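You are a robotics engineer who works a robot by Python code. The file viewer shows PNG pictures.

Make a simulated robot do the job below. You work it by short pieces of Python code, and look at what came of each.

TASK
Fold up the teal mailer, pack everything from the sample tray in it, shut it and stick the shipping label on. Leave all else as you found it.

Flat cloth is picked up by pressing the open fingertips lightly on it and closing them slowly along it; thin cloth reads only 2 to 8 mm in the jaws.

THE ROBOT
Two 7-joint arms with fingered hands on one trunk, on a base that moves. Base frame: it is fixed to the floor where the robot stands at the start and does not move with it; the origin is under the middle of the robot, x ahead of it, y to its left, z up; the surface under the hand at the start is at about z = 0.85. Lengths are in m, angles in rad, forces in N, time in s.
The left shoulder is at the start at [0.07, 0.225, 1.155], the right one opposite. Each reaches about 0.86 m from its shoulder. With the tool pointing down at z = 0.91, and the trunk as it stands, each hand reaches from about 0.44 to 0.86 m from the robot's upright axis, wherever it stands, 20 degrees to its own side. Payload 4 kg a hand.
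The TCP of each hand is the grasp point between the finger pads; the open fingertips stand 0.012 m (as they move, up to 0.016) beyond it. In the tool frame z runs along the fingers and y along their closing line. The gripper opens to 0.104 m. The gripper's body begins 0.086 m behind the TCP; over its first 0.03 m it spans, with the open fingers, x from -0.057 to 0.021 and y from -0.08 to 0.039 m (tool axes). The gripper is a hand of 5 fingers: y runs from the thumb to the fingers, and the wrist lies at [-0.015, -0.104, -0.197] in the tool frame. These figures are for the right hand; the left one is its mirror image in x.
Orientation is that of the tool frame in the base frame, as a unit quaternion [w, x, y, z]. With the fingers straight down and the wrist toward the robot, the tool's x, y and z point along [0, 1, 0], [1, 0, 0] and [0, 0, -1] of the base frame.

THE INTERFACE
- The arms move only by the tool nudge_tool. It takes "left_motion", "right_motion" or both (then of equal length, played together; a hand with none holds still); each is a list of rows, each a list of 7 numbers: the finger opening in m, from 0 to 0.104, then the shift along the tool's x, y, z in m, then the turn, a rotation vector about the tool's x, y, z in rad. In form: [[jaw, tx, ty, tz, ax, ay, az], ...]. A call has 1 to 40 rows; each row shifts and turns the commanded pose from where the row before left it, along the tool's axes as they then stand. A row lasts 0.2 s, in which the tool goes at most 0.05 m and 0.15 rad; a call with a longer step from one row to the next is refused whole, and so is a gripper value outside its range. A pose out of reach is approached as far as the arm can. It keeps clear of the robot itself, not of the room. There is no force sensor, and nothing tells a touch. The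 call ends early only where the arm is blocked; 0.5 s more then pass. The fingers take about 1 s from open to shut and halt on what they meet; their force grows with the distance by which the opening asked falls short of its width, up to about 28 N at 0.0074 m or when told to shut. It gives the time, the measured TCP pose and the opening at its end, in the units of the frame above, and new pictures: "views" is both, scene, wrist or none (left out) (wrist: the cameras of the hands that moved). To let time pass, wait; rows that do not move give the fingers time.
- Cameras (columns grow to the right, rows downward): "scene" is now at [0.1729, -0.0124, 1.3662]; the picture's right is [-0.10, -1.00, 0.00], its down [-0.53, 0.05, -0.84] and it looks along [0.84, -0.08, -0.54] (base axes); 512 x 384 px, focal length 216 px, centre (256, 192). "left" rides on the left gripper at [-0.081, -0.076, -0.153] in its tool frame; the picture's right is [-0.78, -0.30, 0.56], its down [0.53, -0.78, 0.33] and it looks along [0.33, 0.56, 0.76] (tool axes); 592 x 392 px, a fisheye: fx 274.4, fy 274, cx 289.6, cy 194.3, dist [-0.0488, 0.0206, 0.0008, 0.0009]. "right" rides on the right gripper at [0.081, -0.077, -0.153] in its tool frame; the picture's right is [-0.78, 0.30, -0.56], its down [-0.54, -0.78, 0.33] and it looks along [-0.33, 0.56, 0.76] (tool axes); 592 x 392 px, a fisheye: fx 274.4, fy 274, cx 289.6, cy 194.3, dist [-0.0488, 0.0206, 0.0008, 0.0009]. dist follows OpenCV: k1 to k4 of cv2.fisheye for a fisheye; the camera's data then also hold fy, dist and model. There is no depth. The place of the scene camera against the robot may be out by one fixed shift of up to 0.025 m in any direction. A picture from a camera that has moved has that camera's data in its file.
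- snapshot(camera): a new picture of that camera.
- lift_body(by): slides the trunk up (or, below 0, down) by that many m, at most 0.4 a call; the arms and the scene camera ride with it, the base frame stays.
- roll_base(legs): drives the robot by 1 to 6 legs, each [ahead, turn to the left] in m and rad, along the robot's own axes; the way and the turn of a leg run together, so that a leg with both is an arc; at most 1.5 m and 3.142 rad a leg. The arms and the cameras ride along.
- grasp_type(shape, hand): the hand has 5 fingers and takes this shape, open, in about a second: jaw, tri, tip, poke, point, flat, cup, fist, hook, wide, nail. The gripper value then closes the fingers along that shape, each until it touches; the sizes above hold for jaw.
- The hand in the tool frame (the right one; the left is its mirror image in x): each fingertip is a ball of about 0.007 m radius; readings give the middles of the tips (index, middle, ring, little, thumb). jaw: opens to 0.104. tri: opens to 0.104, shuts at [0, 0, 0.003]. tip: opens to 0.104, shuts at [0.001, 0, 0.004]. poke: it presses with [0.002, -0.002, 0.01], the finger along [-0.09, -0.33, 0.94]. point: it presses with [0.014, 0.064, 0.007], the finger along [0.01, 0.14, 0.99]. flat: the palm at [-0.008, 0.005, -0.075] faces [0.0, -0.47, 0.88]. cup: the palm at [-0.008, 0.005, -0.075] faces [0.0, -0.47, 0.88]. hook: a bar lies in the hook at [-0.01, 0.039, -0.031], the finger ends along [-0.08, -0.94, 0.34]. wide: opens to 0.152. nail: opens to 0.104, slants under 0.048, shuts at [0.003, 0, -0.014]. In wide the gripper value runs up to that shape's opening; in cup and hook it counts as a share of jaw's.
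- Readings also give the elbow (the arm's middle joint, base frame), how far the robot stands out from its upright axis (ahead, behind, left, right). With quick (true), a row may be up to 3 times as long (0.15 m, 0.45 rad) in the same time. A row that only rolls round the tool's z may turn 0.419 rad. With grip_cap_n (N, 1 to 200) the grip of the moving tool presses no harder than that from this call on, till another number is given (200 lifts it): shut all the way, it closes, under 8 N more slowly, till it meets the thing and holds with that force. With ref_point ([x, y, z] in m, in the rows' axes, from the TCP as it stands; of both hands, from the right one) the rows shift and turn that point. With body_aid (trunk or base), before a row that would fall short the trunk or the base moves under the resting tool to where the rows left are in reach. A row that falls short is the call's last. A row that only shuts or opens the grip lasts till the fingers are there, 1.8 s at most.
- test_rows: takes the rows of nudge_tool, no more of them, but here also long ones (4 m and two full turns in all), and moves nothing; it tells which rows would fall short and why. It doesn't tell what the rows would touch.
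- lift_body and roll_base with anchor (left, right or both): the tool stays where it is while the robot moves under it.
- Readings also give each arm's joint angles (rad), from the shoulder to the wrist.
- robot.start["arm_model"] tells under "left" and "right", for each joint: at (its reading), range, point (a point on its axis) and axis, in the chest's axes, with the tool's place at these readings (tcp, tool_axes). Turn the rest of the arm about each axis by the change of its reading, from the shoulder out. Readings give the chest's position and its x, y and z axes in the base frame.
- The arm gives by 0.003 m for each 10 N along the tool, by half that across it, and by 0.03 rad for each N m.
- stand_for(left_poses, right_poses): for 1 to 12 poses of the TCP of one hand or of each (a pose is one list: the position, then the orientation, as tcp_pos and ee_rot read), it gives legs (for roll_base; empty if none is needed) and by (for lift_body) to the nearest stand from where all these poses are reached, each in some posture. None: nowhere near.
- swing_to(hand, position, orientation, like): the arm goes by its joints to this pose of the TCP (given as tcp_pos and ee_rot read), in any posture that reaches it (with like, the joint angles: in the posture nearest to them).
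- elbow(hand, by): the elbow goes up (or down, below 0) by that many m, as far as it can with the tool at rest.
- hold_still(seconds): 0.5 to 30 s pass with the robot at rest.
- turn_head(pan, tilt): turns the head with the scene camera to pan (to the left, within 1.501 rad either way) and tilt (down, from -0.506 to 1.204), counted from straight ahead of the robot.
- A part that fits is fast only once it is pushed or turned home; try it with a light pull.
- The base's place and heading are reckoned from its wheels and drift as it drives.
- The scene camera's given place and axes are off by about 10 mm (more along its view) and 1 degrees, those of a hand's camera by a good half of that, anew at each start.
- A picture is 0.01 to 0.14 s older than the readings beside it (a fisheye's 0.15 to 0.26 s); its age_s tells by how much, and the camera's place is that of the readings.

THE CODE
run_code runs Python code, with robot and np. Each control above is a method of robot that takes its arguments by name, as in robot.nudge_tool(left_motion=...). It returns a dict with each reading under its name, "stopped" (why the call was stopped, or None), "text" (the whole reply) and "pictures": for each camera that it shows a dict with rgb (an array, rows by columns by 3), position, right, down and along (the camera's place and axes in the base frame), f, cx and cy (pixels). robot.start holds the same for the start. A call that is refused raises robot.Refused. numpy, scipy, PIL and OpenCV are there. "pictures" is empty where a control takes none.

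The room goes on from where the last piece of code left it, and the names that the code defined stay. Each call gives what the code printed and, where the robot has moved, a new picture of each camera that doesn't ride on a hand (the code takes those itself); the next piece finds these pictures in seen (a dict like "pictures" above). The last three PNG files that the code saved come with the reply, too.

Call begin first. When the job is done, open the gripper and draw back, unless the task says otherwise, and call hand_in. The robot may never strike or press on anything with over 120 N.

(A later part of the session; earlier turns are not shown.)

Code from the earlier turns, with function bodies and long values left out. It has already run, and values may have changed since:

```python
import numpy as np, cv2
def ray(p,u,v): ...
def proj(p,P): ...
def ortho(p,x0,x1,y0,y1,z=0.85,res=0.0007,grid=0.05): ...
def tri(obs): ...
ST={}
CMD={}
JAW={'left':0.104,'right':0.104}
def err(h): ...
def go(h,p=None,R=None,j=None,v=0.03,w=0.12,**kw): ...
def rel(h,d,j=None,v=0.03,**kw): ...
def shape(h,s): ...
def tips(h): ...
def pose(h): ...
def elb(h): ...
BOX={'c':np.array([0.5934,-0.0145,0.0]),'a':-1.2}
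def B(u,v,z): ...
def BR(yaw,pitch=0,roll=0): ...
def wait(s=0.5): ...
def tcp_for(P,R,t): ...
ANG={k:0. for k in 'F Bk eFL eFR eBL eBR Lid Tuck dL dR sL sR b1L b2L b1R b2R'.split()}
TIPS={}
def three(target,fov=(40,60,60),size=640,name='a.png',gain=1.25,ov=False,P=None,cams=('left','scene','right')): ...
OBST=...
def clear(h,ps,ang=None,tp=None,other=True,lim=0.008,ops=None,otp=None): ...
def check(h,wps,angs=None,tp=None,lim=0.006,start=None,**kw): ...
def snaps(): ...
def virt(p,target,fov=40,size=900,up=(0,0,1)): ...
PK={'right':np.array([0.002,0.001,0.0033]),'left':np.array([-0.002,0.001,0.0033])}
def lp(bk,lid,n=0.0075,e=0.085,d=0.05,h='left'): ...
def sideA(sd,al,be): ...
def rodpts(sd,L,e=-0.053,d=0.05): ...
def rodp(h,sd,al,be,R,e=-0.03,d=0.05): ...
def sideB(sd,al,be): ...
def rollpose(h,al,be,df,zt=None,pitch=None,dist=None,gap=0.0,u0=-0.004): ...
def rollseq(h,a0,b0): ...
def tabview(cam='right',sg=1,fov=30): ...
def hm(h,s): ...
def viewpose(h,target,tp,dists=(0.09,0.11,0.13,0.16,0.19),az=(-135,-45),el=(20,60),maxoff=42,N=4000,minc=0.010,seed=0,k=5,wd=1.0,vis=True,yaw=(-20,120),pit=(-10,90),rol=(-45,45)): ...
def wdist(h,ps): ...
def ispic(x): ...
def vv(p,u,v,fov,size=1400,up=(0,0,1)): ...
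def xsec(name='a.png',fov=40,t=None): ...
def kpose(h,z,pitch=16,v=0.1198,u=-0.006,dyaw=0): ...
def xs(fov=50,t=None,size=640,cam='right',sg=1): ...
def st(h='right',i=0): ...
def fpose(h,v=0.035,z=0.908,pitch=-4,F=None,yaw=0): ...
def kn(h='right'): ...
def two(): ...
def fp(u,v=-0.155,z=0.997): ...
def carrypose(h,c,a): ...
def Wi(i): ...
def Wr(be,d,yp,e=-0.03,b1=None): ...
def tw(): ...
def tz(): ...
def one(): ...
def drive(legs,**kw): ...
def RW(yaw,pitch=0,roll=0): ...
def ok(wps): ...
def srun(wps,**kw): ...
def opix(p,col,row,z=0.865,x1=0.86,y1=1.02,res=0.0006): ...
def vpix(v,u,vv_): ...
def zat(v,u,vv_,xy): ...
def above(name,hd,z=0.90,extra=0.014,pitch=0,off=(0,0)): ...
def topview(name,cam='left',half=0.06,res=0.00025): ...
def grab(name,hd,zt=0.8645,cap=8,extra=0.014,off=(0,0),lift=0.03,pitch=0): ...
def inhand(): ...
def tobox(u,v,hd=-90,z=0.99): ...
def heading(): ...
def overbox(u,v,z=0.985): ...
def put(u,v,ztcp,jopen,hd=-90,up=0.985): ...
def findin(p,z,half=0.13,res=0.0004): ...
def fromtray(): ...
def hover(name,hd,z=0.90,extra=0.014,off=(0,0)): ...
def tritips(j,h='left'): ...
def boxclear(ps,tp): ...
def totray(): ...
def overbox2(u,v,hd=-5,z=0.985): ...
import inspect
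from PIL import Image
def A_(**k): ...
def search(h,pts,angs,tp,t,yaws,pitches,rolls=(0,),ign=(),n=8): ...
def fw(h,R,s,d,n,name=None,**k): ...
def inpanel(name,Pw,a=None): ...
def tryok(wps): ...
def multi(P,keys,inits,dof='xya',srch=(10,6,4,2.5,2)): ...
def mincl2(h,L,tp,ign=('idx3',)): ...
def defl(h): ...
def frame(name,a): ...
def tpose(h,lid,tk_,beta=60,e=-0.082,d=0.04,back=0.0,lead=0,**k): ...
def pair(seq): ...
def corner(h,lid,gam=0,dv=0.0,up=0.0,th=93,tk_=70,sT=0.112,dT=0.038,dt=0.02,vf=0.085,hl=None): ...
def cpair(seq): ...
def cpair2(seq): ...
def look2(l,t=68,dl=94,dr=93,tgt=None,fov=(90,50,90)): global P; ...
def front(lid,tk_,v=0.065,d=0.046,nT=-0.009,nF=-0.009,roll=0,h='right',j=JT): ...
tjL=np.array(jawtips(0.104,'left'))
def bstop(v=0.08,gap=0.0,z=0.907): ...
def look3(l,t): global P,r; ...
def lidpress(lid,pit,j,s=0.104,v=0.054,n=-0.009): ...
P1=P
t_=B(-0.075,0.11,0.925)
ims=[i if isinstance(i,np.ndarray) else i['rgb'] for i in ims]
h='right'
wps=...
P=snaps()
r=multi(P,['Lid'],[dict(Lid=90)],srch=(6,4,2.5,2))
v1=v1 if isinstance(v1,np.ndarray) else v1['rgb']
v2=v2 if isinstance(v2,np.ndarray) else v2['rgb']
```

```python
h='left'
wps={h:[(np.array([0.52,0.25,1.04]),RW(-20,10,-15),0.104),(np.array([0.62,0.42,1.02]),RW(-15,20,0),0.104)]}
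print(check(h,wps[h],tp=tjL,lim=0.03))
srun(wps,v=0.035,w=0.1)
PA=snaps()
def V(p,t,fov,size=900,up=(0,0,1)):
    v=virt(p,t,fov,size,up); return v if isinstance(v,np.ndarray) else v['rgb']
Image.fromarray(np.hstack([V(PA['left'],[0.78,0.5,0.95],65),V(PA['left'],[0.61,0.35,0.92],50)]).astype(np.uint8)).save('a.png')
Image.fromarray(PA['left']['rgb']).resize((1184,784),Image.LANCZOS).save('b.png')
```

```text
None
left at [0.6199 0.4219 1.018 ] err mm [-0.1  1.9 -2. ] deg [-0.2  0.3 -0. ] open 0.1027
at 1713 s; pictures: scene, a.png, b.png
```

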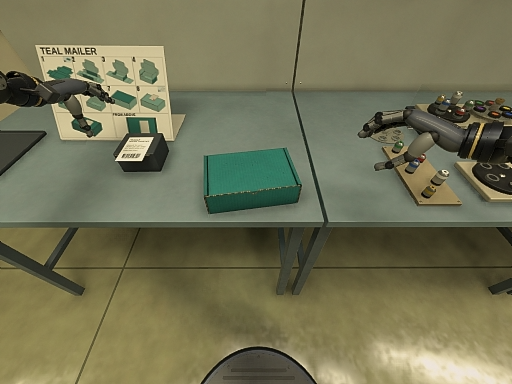

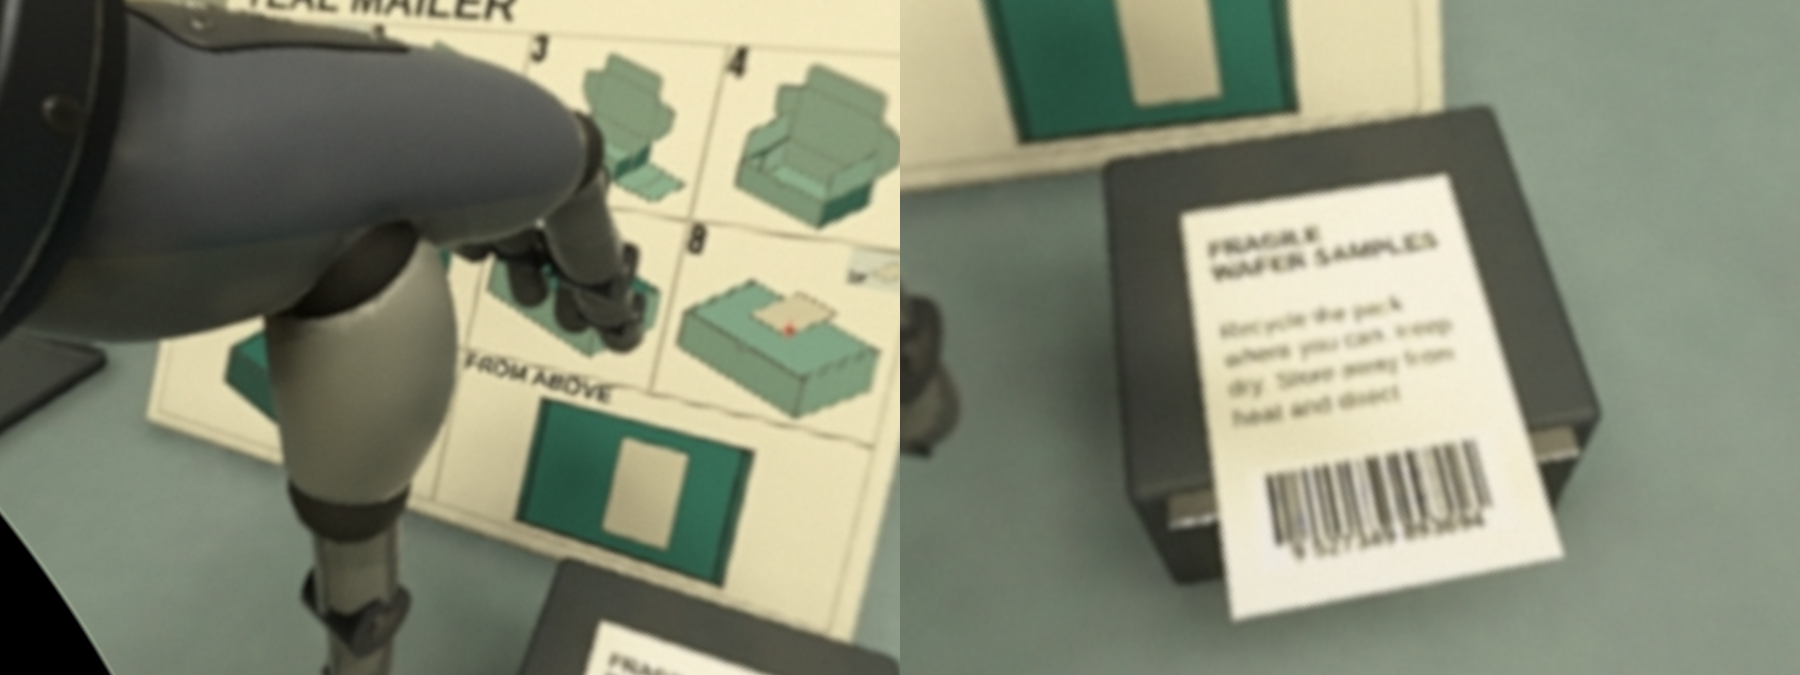

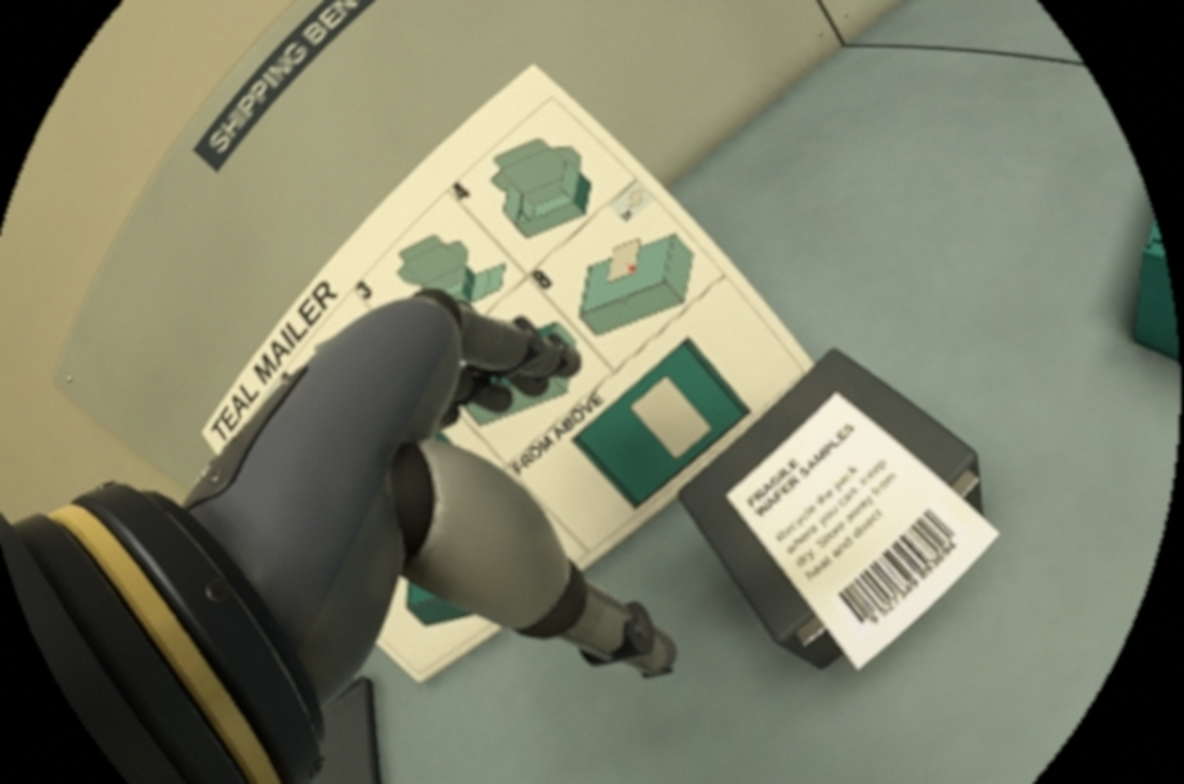

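```python
import cv2
Hh=cv2.getPerspectiveTransform(np.float32([[542,398],[755,450],[724,587],[517,519]]),np.float32([[0.079,0.1245],[0.079,-0.1245],[-0.081,-0.1245],[-0.081,0.1245]]))
q=cv2.perspectiveTransform(np.float32([[[623,436],[689,454],[668,551],[602,532]]]),Hh)[0]; print(np.round(q,4),q.mean(0))
h='left'
srun({h:[(np.array([0.60,0.52,1.0]),RW(-15,25,0),0.104)]},v=0.035,w=0.1)
PB=snaps()
srun({h:[(np.array([0.50,0.40,0.97]),RW(0,45,0),0.104)]},v=0.035,w=0.1)
PC=snaps()
Image.fromarray(np.hstack([V(PB['left'],[0.76,0.6,0.90],45),V(PB['left'],[0.61,0.35,0.92],40)]).astype(np.uint8)).save('a.png')
Image.fromarray(np.hstack([V(PC['left'],[0.76,0.5,0.93],55),V(PC['left'],[0.61,0.35,0.92],40)]).astype(np.uint8)).save('b.png')
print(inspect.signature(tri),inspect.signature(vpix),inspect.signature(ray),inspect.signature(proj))
```

```text
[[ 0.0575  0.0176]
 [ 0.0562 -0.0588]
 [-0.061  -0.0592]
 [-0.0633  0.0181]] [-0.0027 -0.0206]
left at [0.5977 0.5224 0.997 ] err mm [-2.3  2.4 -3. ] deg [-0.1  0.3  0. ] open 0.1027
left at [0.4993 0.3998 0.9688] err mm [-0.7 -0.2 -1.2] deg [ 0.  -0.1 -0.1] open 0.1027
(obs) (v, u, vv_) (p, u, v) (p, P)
at 1716 s; pictures: scene, a.png, b.png
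```

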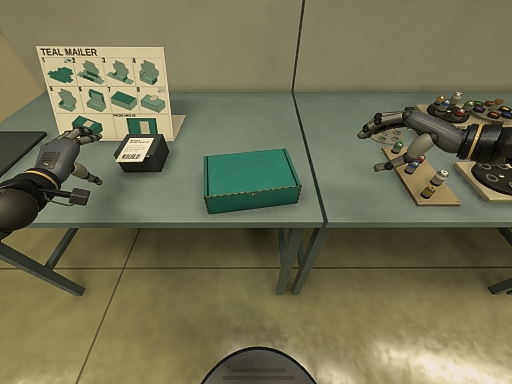

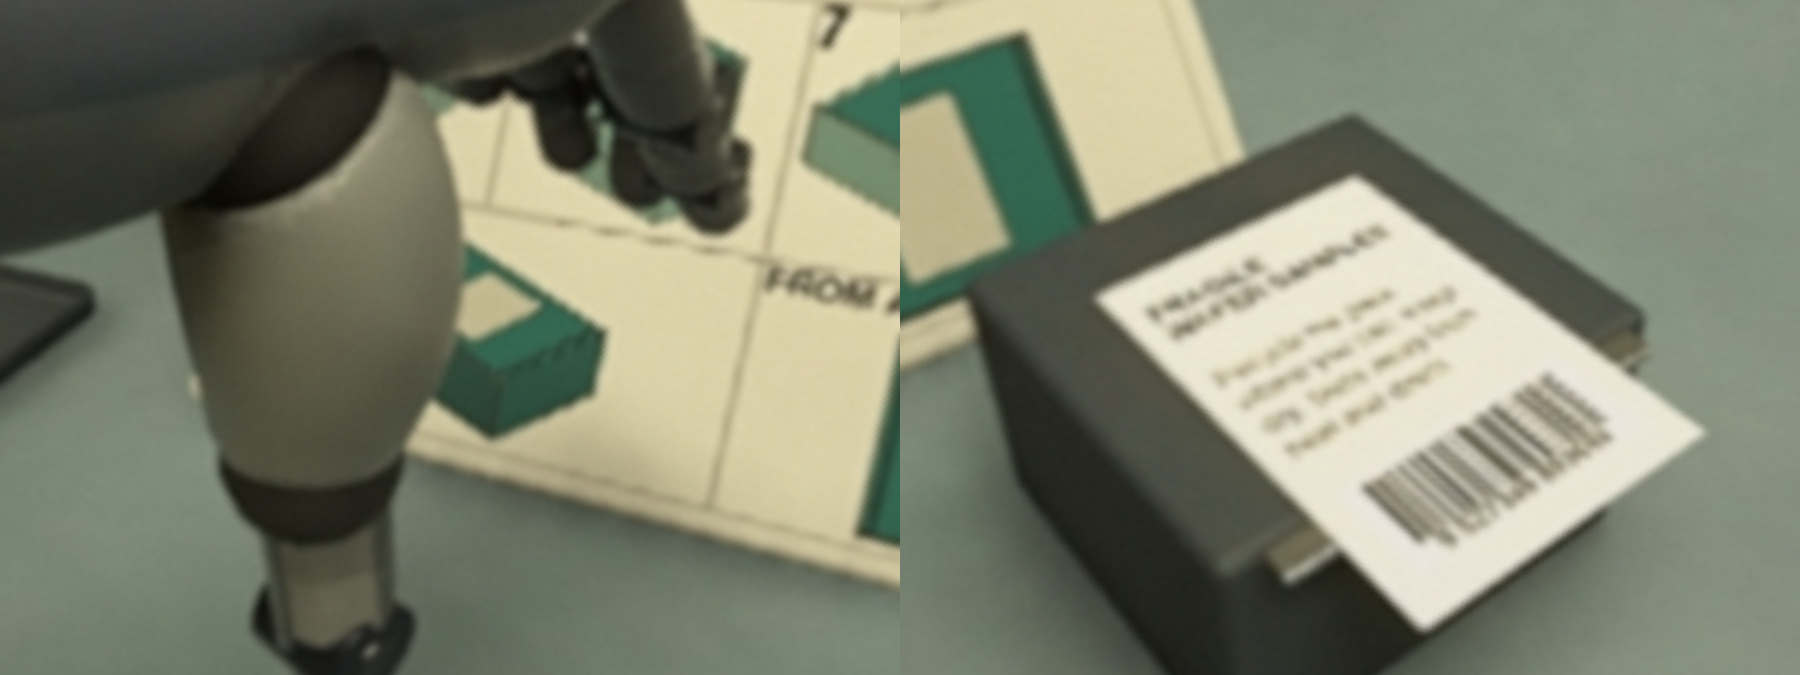

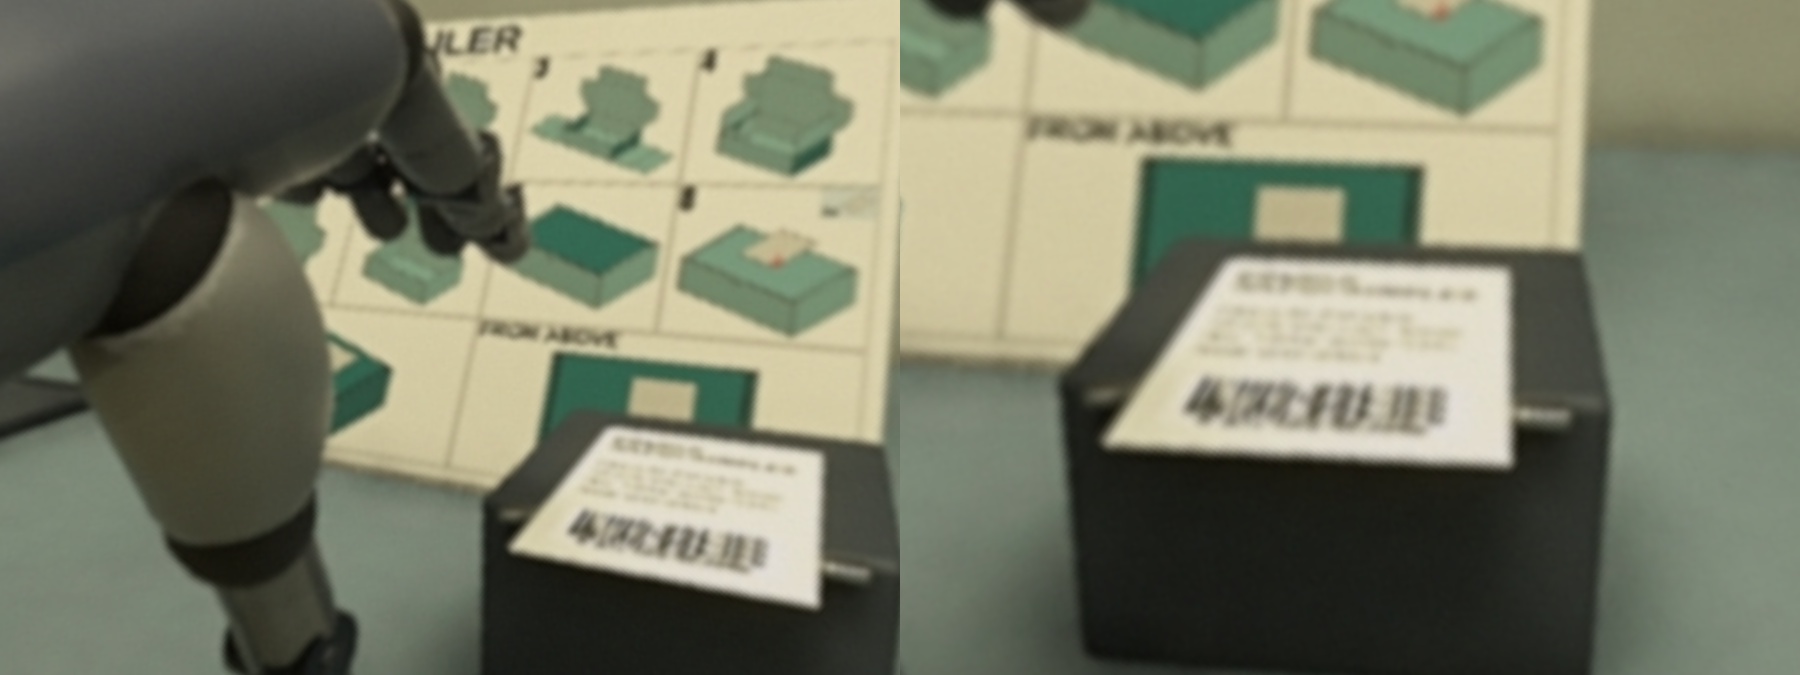

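```python
t_=[0.61,0.35,0.92]
vA,vB,vC=virt(PA['left'],t_,50,900),virt(PB['left'],t_,40,900),virt(PC['left'],t_,40,900)
print(type(vA), vA.keys() if isinstance(vA,dict) else None)
obs={'TL':[(281,213),(194,298),(324,257)],'TR':[(548,174),(458,175),(609,267)],'BR':[(665,555),(806,431),(612,466)],'BL':[(334,621),(526,632),(202,443)],
 'barL':[(272,528),(385,581),(190,403)],'barR':[(678,453),(747,355),(670,420)],'dFL':[(230,497),(320,575),(162,385)],'dFR':[(702,415),(745,310),(710,405)],'dBL':[(203,165),(70,287),(285,238)],'dBR':[(592,105),(455,113),(682,250)]}
LB={}
for k,o_ in obs.items():
    res=tri([(vv,u_,w_) for vv,(u_,w_) in zip((vA,vB,vC),o_)]); print(k,res); LB[k]=np.array(res[0] if isinstance(res,tuple) else res)
```

```text
<class 'dict'> dict_keys(['rgb', 'position', 'right', 'down', 'along', 'f', 'cx', 'cy', 'occ'])
TL (array([0.6559, 0.3899, 0.924 ]), [3.448020315656965, 5.244307300612889, 1.6509624044939062])
TR (array([0.6551, 0.312 , 0.9244]), [2.9430941231930783, 3.8600646004191232, 0.777418389831614])
BR (array([0.5401, 0.3124, 0.9232]), [4.91050016804408, 5.653414513959987, 0.8766231389393233])
BL (array([0.5397, 0.3898, 0.9236]), [4.528706406399263, 7.615589143460968, 2.4562640116659074])
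barL (array([0.5662, 0.4012, 0.9195]), [2.757381332366939, 4.136549006473966, 3.8103870335563355])
barR (array([0.5652, 0.3009, 0.9207]), [3.749276374462754, 7.0955763724987255, 4.961071785657536])
dFL (array([0.5755, 0.4103, 0.9194]), [4.578140422184546, 5.95076405320342, 2.609298365743059])
dFR (array([0.5741, 0.2917, 0.9213]), [2.7207090901406406, 2.728816971911083, 0.4605358436995208])
dBL (array([0.6816, 0.4092, 0.9208]), [4.834601863065097, 5.541740968995102, 6.462090251178096])
dBR (array([0.682 , 0.2909, 0.9214]), [1.9034350011177354, 2.8202169224135107, 1.7210220191573273])
at 1716 s; pictures: none, as the robot has not moved
```

```python
def dirpt(vv,u_,w_,dist=0.3):
    r_=ray(vv,u_,w_); r_=r_[1] if isinstance(r_,tuple) else r_
    return np.array(vv['position'])+dist*np.array(r_)/np.linalg.norm(r_)
vv=virt(PA['left'],[0.78,0.5,0.95],65,900)
Image.fromarray(np.hstack([V(PA['left'],dirpt(vv,875,272),10),V(PA['left'],dirpt(vv,790,325),20)]).astype(np.uint8)).save('a.png')
h='left'
OBST['disp']=([0.574,0.29,0.85],[0.683,0.411,0.922]); OBST['bar']=([0.565,0.30,0.917],[0.576,0.402,0.922])
for pit in (60,70,78,85):
    R=RW(0,pit); 
    for j_ in (0.03,0.0):
        ps=(tcp_for(np.array([0.552,0.351,0.9237]),R,[0,0,0.004]),R)
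        print(pit,j_,clear(h,ps,ANG,tritips(j_,h),lim=0.03),wdist(h,ps)[0])
print(np.round(tritips(0.0,h),4),np.round(tritips(0.03,h),4))
```

```text
60 0.03 [('disp', 'idx3', 16), ('disp', 'mid3', 16), ('disp', 'th3', 26), ('bar', 'idx3', 14), ('bar', 'mid3', 14), ('bar', 'th3', 20)] 0.439
60 0.0 [('disp', 'idx2', 24), ('disp', 'idx3', 13), ('disp', 'mid2', 21), ('disp', 'mid3', 13), ('disp', 'th3', 18), ('bar', 'idx2', 20), ('bar', 'idx3', 5), ('bar', 'mid2', 18), ('bar', 'mid3', 5), ('bar', 'th3', 9)] 0.439
70 0.03 [('table', 'wrist', 16), ('disp', 'idx3', 19), ('disp', 'mid3', 19), ('disp', 'th3', 22), ('bar', 'idx3', 16), ('bar', 'mid3', 16), ('bar', 'th3', 18)] 0.462
70 0.0 [('table', 'wrist', 16), ('disp', 'idx2', 27), ('disp', 'idx3', 14), ('disp', 'mid2', 24), ('disp', 'mid3', 14), ('disp', 'th3', 17), ('bar', 'idx2', 22), ('bar', 'idx3', 6), ('bar', 'mid2', 20), ('bar', 'mid3', 6), ('bar', 'th3', 8)] 0.462
78 0.03 [('table', 'wrist', -10), ('table', 'cam', 5), ('disp', 'idx3', 22), ('disp', 'mid3', 22), ('disp', 'th3', 19), ('bar', 'idx3', 18), ('bar', 'mid3', 18), ('bar', 'th3', 16)] 0.484
78 0.0 [('table', 'wrist', -10), ('table', 'cam', 5), ('disp', 'idx2', 29), ('disp', 'idx3', 15), ('disp', 'mid2', 26), ('disp', 'mid3', 15), ('disp', 'th3', 16), ('bar', 'idx2', 23), ('bar', 'idx3', 7), ('bar', 'mid2', 22), ('bar', 'mid3', 7), ('bar', 'th3', 7)] 0.484
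85 0.03 [('table', 'palm', 29), ('table', 'th1', 24), ('table', 'wrist', -33), ('table', 'cam', -16), ('disp', 'idx3', 24), ('disp', 'mid3', 24), ('disp', 'th3', 17), ('bar', 'idx3', 19), ('bar', 'mid3', 19), ('bar', 'th3', 14)] 0.507
85 0.0 [('table', 'palm', 29), ('table', 'wrist', -33), ('table', 'cam', -16), ('disp', 'idx3', 16), ('disp', 'mid2', 28), ('disp', 'mid3', 16), ('disp', 'th3', 15), ('bar', 'idx2', 24), ('bar', 'idx3', 8), ('bar', 'mid2', 23), ('bar', 'mid3', 8), ('bar', 'th2', 30), ('bar', 'th3', 6)] 0.507
[[-0.009   0.0075  0.004 ]
 [ 0.0086  0.0075  0.004 ]
 [ 0.025  -0.006  -0.055 ]
 [ 0.0366 -0.008  -0.062 ]
 [ 0.     -0.0075  0.003 ]] [[-0.009   0.0225  0.004 ]
 [ 0.0086  0.0225  0.004 ]
 [ 0.025  -0.006  -0.055 ]
 [ 0.0366 -0.008  -0.062 ]
 [ 0.     -0.0225  0.003 ]]
at 1716 s; pictures: a.png
```

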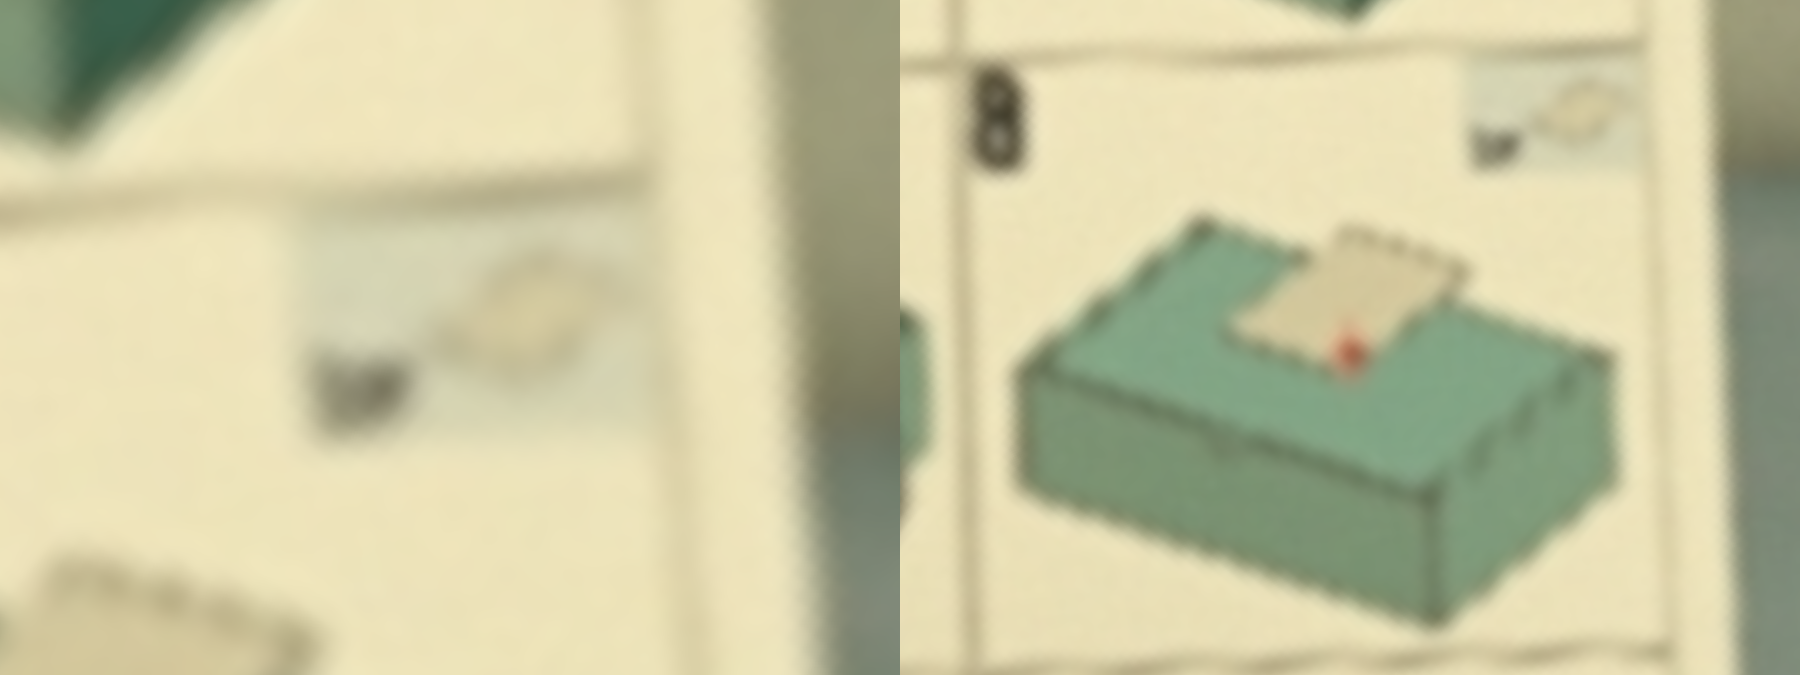

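```python
h='left'
shape(h,'tri')
RP=RW(0,67)
G=np.array([0.553,0.351,0.9237])
def lpose(Pp,R): return tcp_for(np.array(Pp),R,[0,0,0.004])
wps={h:[(lpose(G+[-0.07,0,0.03],RW(0,58)),RW(0,58),0.04),(lpose(G+[-0.04,0,0.008],RP),RP,0.03)]}
print(check(h,wps[h],tp=tritips(0.04,h),lim=0.03))
# the placing poses must be in reach too
RQ=BR(0,70)
Q=np.array(B(-0.047,-0.021,0.97))
full=wps[h]+[(lpose(G,RP),RP,0.03),(lpose(G+[-0.02,0,0.08],RP),RP,0.03),(lpose(Q+[0,0,0.04],RQ),RQ,0.03),(lpose(Q+[0,0,-0.025],RQ),RQ,0.03)]
print(tryok({h:full}))
srun(wps,v=0.025,w=0.1)
print(elb(h),np.round(ST['left_joint angles'],2))
P=snaps()
three(G,fov=(45,30,30),P=P)
```

```text
None
ok
left at [0.5067 0.3529 0.9323] err mm [-2.6  1.9 -1. ] deg [0.2 0.3 0.1] open 0.033
[-0.0183  0.3607  0.8575] [-0.07  0.44  0.16  1.84 -1.16  0.    1.61]
at 1719 s; pictures: scene, a.png
```

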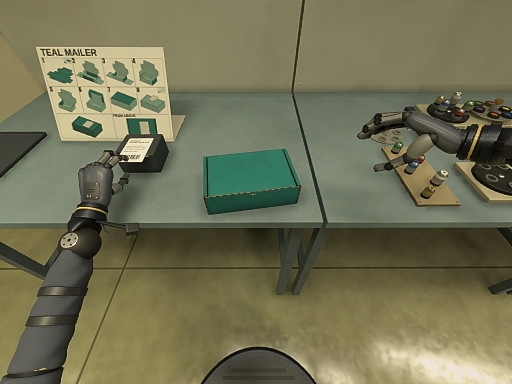

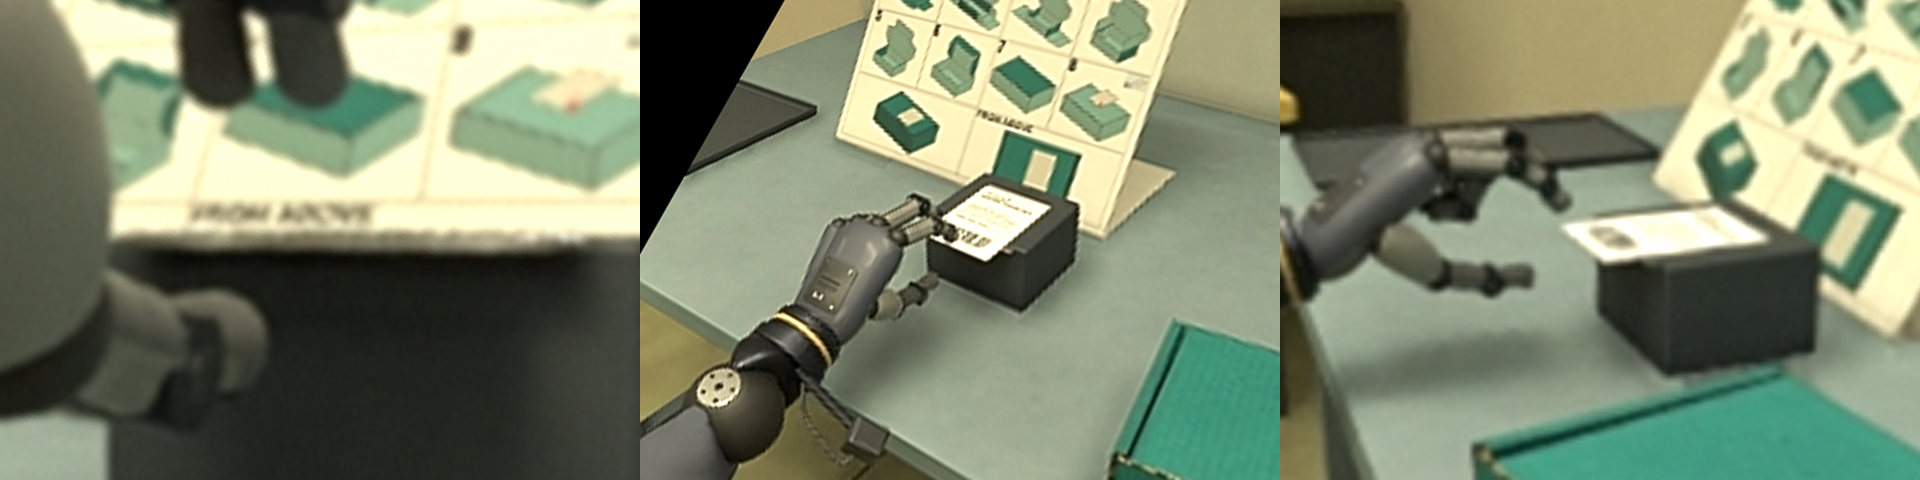

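```python
h='left'
print(P['left']['position'])
srun({h:[(lpose(G+[-0.02,-0.001,0.002],RP),RP,0.03),(lpose(G+[0.001,-0.001,0.001],RP),RP,0.03)]},v=0.01)
P=snaps()
print(np.array(tips(h))[[0,1,4]])
three(G,fov=(40,22,16),P=P)
```

```text
[0.335  0.2706 0.9242]
left at [0.5487 0.3515 0.9249] err mm [-1.6  1.5 -1.4] deg [-0.   0.3 -0.2] open 0.0287
[[0.5605 0.3426 0.944 ]
 [0.5607 0.3607 0.9438]
 [0.5428 0.3521 0.9027]]
at 1721 s; pictures: scene, a.png
```

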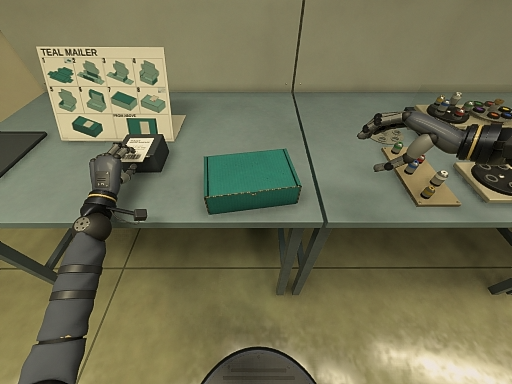

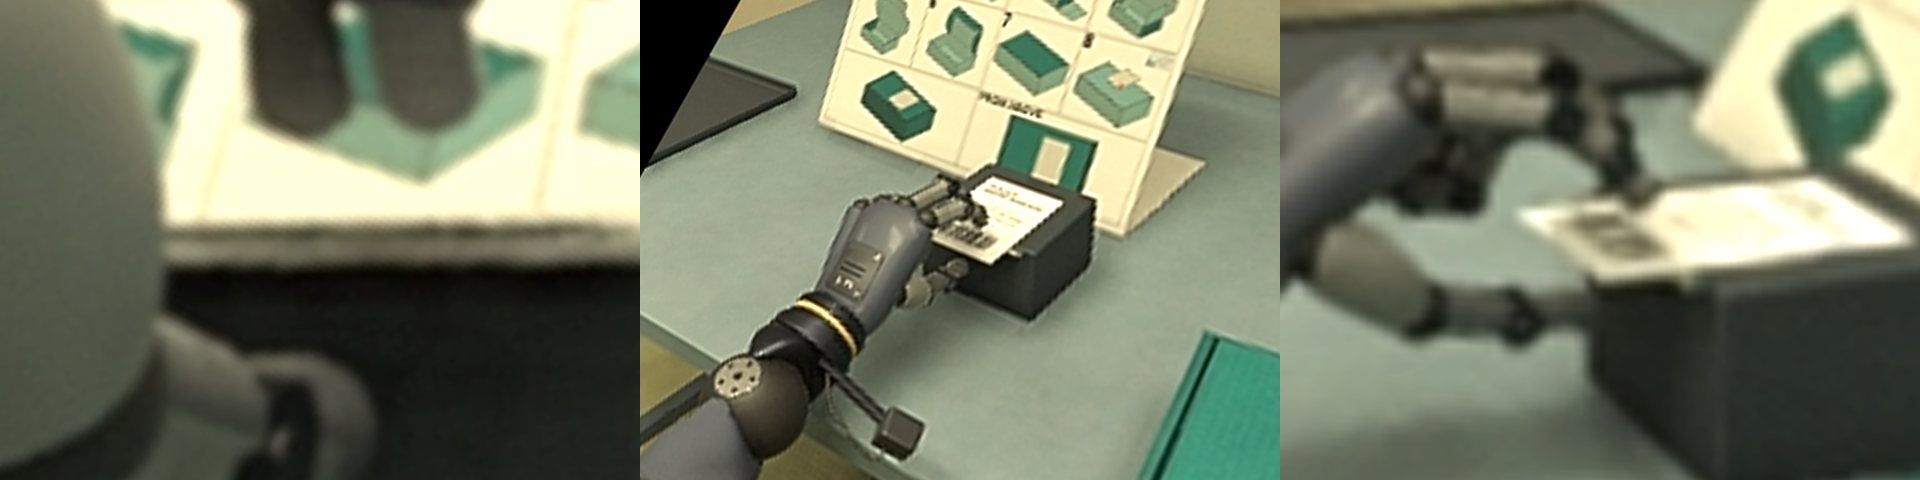

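```python
h='left'
rel(h,[0.002,0,0.0008],v=0.003,quiet=True)
go(h,j=0.012,grip_cap_n=6,quiet=True)
go(h,j=0.0,grip_cap_n=6)
wait(0.6)
print(np.array(tips(h))[[0,1,4]])
P0=snaps()
rel(h,[-0.002,0,0.012],v=0.004)
P=snaps()
Image.fromarray(np.vstack([np.hstack([V(Q['right'],G+[0.04,0,0],20,640),V(Q['scene'],G+[0.04,0,0],22,640),V(Q['left'],G+[0.02,0,0.005],40,640)]) for Q in (P0,P)]).astype(np.uint8)).save('a.png')
```

```text
left at [0.5494 0.3498 0.9266] err mm [-3.  -0.2 -0.5] deg [ 0.   0.3 -0.1] open 0.0001
[[0.5583 0.3413 0.9325]
 [0.5571 0.36   0.9323]
 [0.552  0.3511 0.9205]]
left at [0.55   0.3511 0.9369] err mm [-0.4  1.1 -2.2] deg [0.1 0.1 0. ] open 0.0001
at 1725 s; pictures: scene, a.png
```

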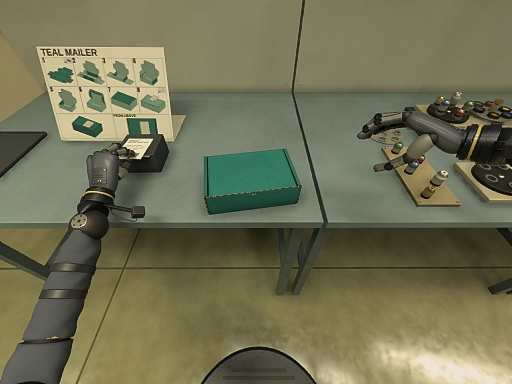

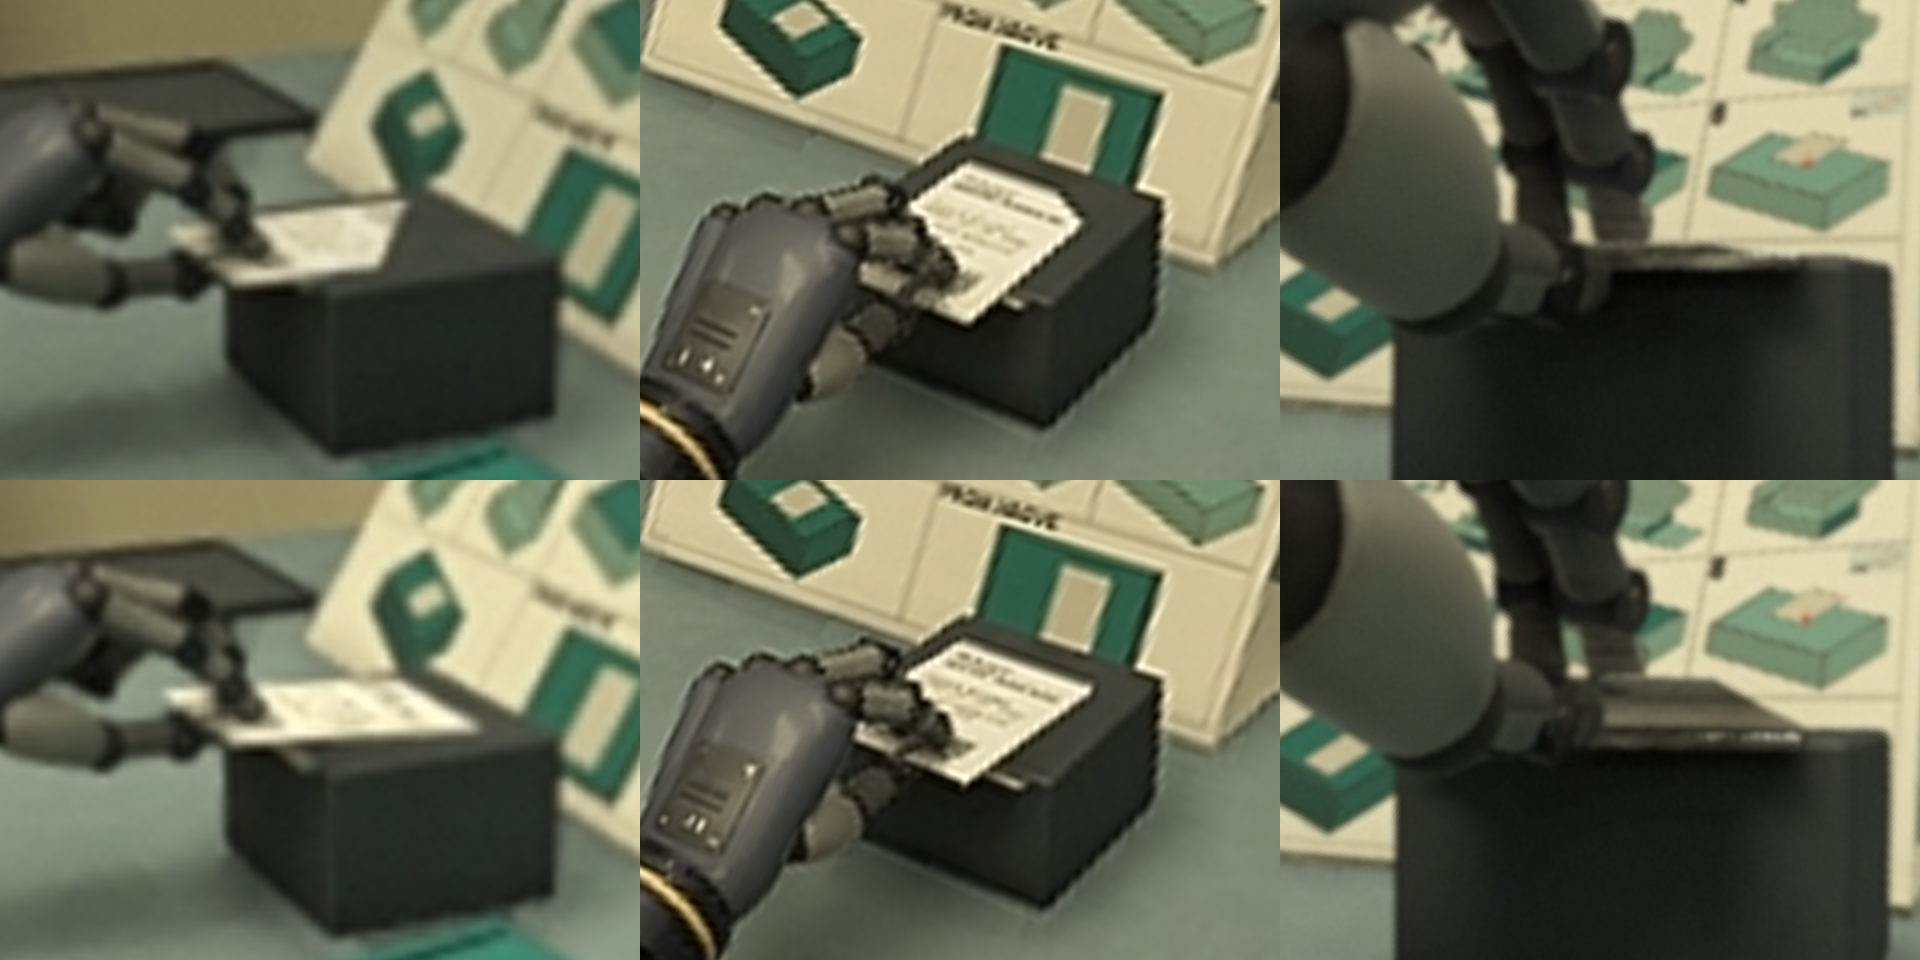

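```python
h='left'
rel(h,[-0.008,0,0.025],v=0.006,quiet=True)
rel(h,[-0.012,0,0.04],v=0.012)
wait(0.6)
P=snaps()
T_=pose(h)[0]+[0.045,0,-0.02]
three(T_,fov=(60,30,26),P=P)
```

```text
left at [0.5302 0.3521 1.0028] err mm [-0.1  2.1 -1.3] deg [-0.   0.2 -0. ] open 0.0001
at 1728 s; pictures: scene, a.png
```

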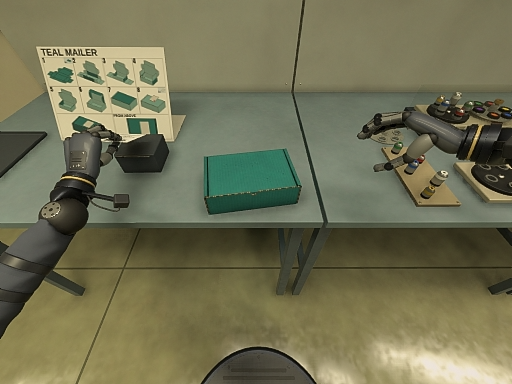

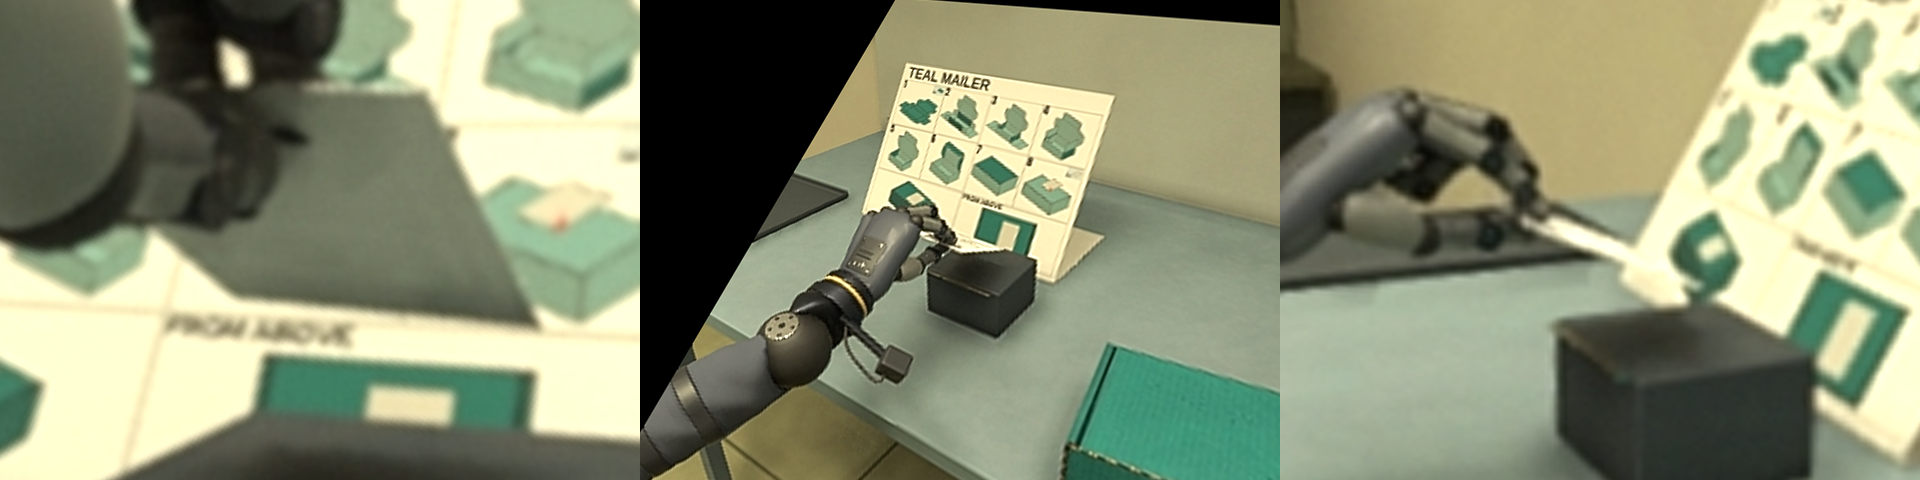

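```python
h='left'
RQ=BR(0,78)
Q=np.array(B(-0.047,-0.021,1.0))
wps={h:[(lpose([0.48,0.25,1.02],RW(3,72)),RW(3,72),0.0),(lpose(Q+[0,0,0.01],RQ),RQ,0.0)]}
print(check(h,wps[h],tp=tritips(0.0,h),lim=0.02),tryok({h:wps[h]+[(lpose(Q+[0,0,-0.055],RQ),RQ,0.0),(lpose(Q+[-0.05,0,-0.055],RQ),RQ,0.0)]}))
srun(wps,v=0.02,w=0.06)
print(elb(h),np.round(ST['left_joint angles'],2))
shape('right','poke')
tpKR=np.array(TIPS['poke'])
P=snaps()
three(Q+[0.045,0,-0.02],fov=(60,32,36),P=P)
o=search('right',[B(0.048,-0.021,0.934)],[ANG],tpKR,PK['right'],(20,40,60,80),(0,15,30),(0,20),ign=('idx3',),n=12)
```

```text
None ok
left at [ 0.4458 -0.0184  1.0095] err mm [-2.4  0.7 -1.3] deg [-0.1  0.  -0.1] open 0.0001
[0.0729 0.2127 0.8418] [ 0.26  0.05 -0.9   1.89 -1.59 -1.03  1.32]
(13, 40, 30, 20, ('Lid', 'th2'), 0.531, 0.531)
(13, 60, 30, 20, ('Lid', 'th2'), 0.598, 0.598)
(13, 80, 30, 20, ('Lid', 'th2'), 0.666, 0.666)
(12, 60, 30, 0, ('Lid', 'th2'), 0.532, 0.532)
(12, 80, 30, 0, ('Lid', 'th2'), 0.596, 0.596)
(11, 40, 15, 20, ('Lid', 'idx2'), 0.548, 0.548)
(11, 60, 15, 0, ('Lid', 'idx2'), 0.544, 0.544)
(11, 60, 15, 20, ('Lid', 'idx2'), 0.606, 0.606)
(11, 80, 15, 0, ('Lid', 'idx2'), 0.596, 0.596)
(11, 80, 15, 20, ('Lid', 'idx2'), 0.664, 0.664)
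(7, 20, 0, 0, ('Lid', 'idx2'), 0.52, 0.52)
(7, 60, 0, 0, ('Lid', 'idx2'), 0.568, 0.568)
at 1734 s; pictures: scene, a.png
```

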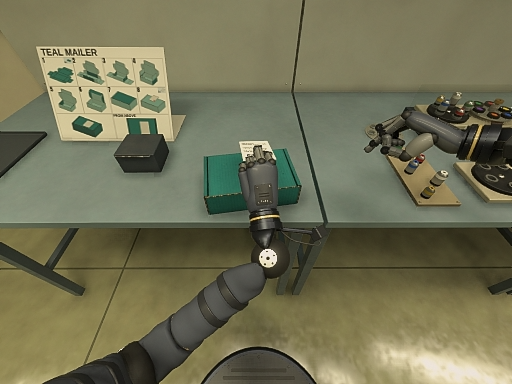

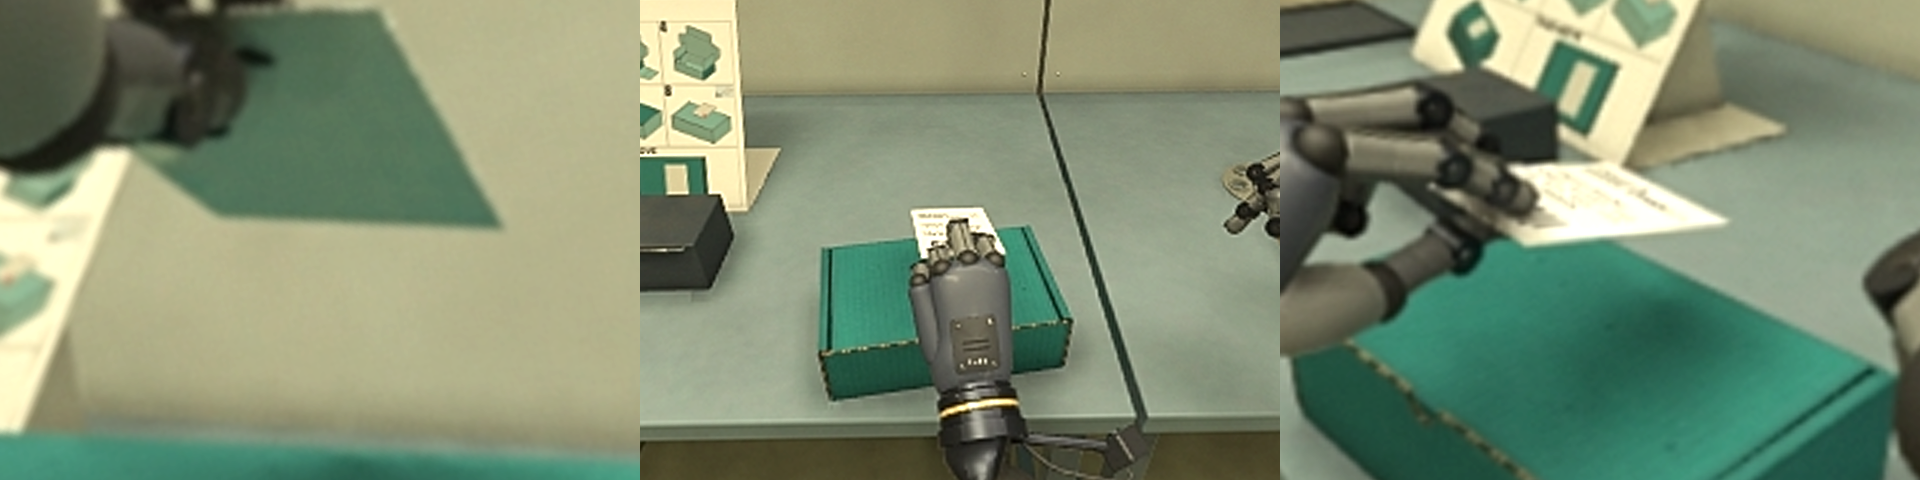

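```python
h='right'
RK=BR(55,22,10)
wr=(tcp_for(np.array(B(0.085,-0.085,1.0)),RK,PK[h]),RK,0.104)
print(JAW,check(h,[wr],tp=tpKR,lim=0.03))
srun({h:[wr]},v=0.03,w=0.1)
P=snaps()
T_=Q+[0.045,0,-0.01]
vs=[virt(P['left'],T_,60,640),virt(P['scene'],T_,24,640),virt(P['right'],T_,60,640)]
Image.fromarray(np.clip(np.hstack([v['rgb'] for v in vs])*1.1,0,255).astype(np.uint8)).save('a.png')
```

```text
{'left': 0.0, 'right': 0.104} None
right at [ 0.5912 -0.0671  1.0012] err mm [-1.4  0.3 -1.1] deg [-0.2 -0.  -0.4] open 0.0001
at 1737 s; pictures: scene, a.png
```

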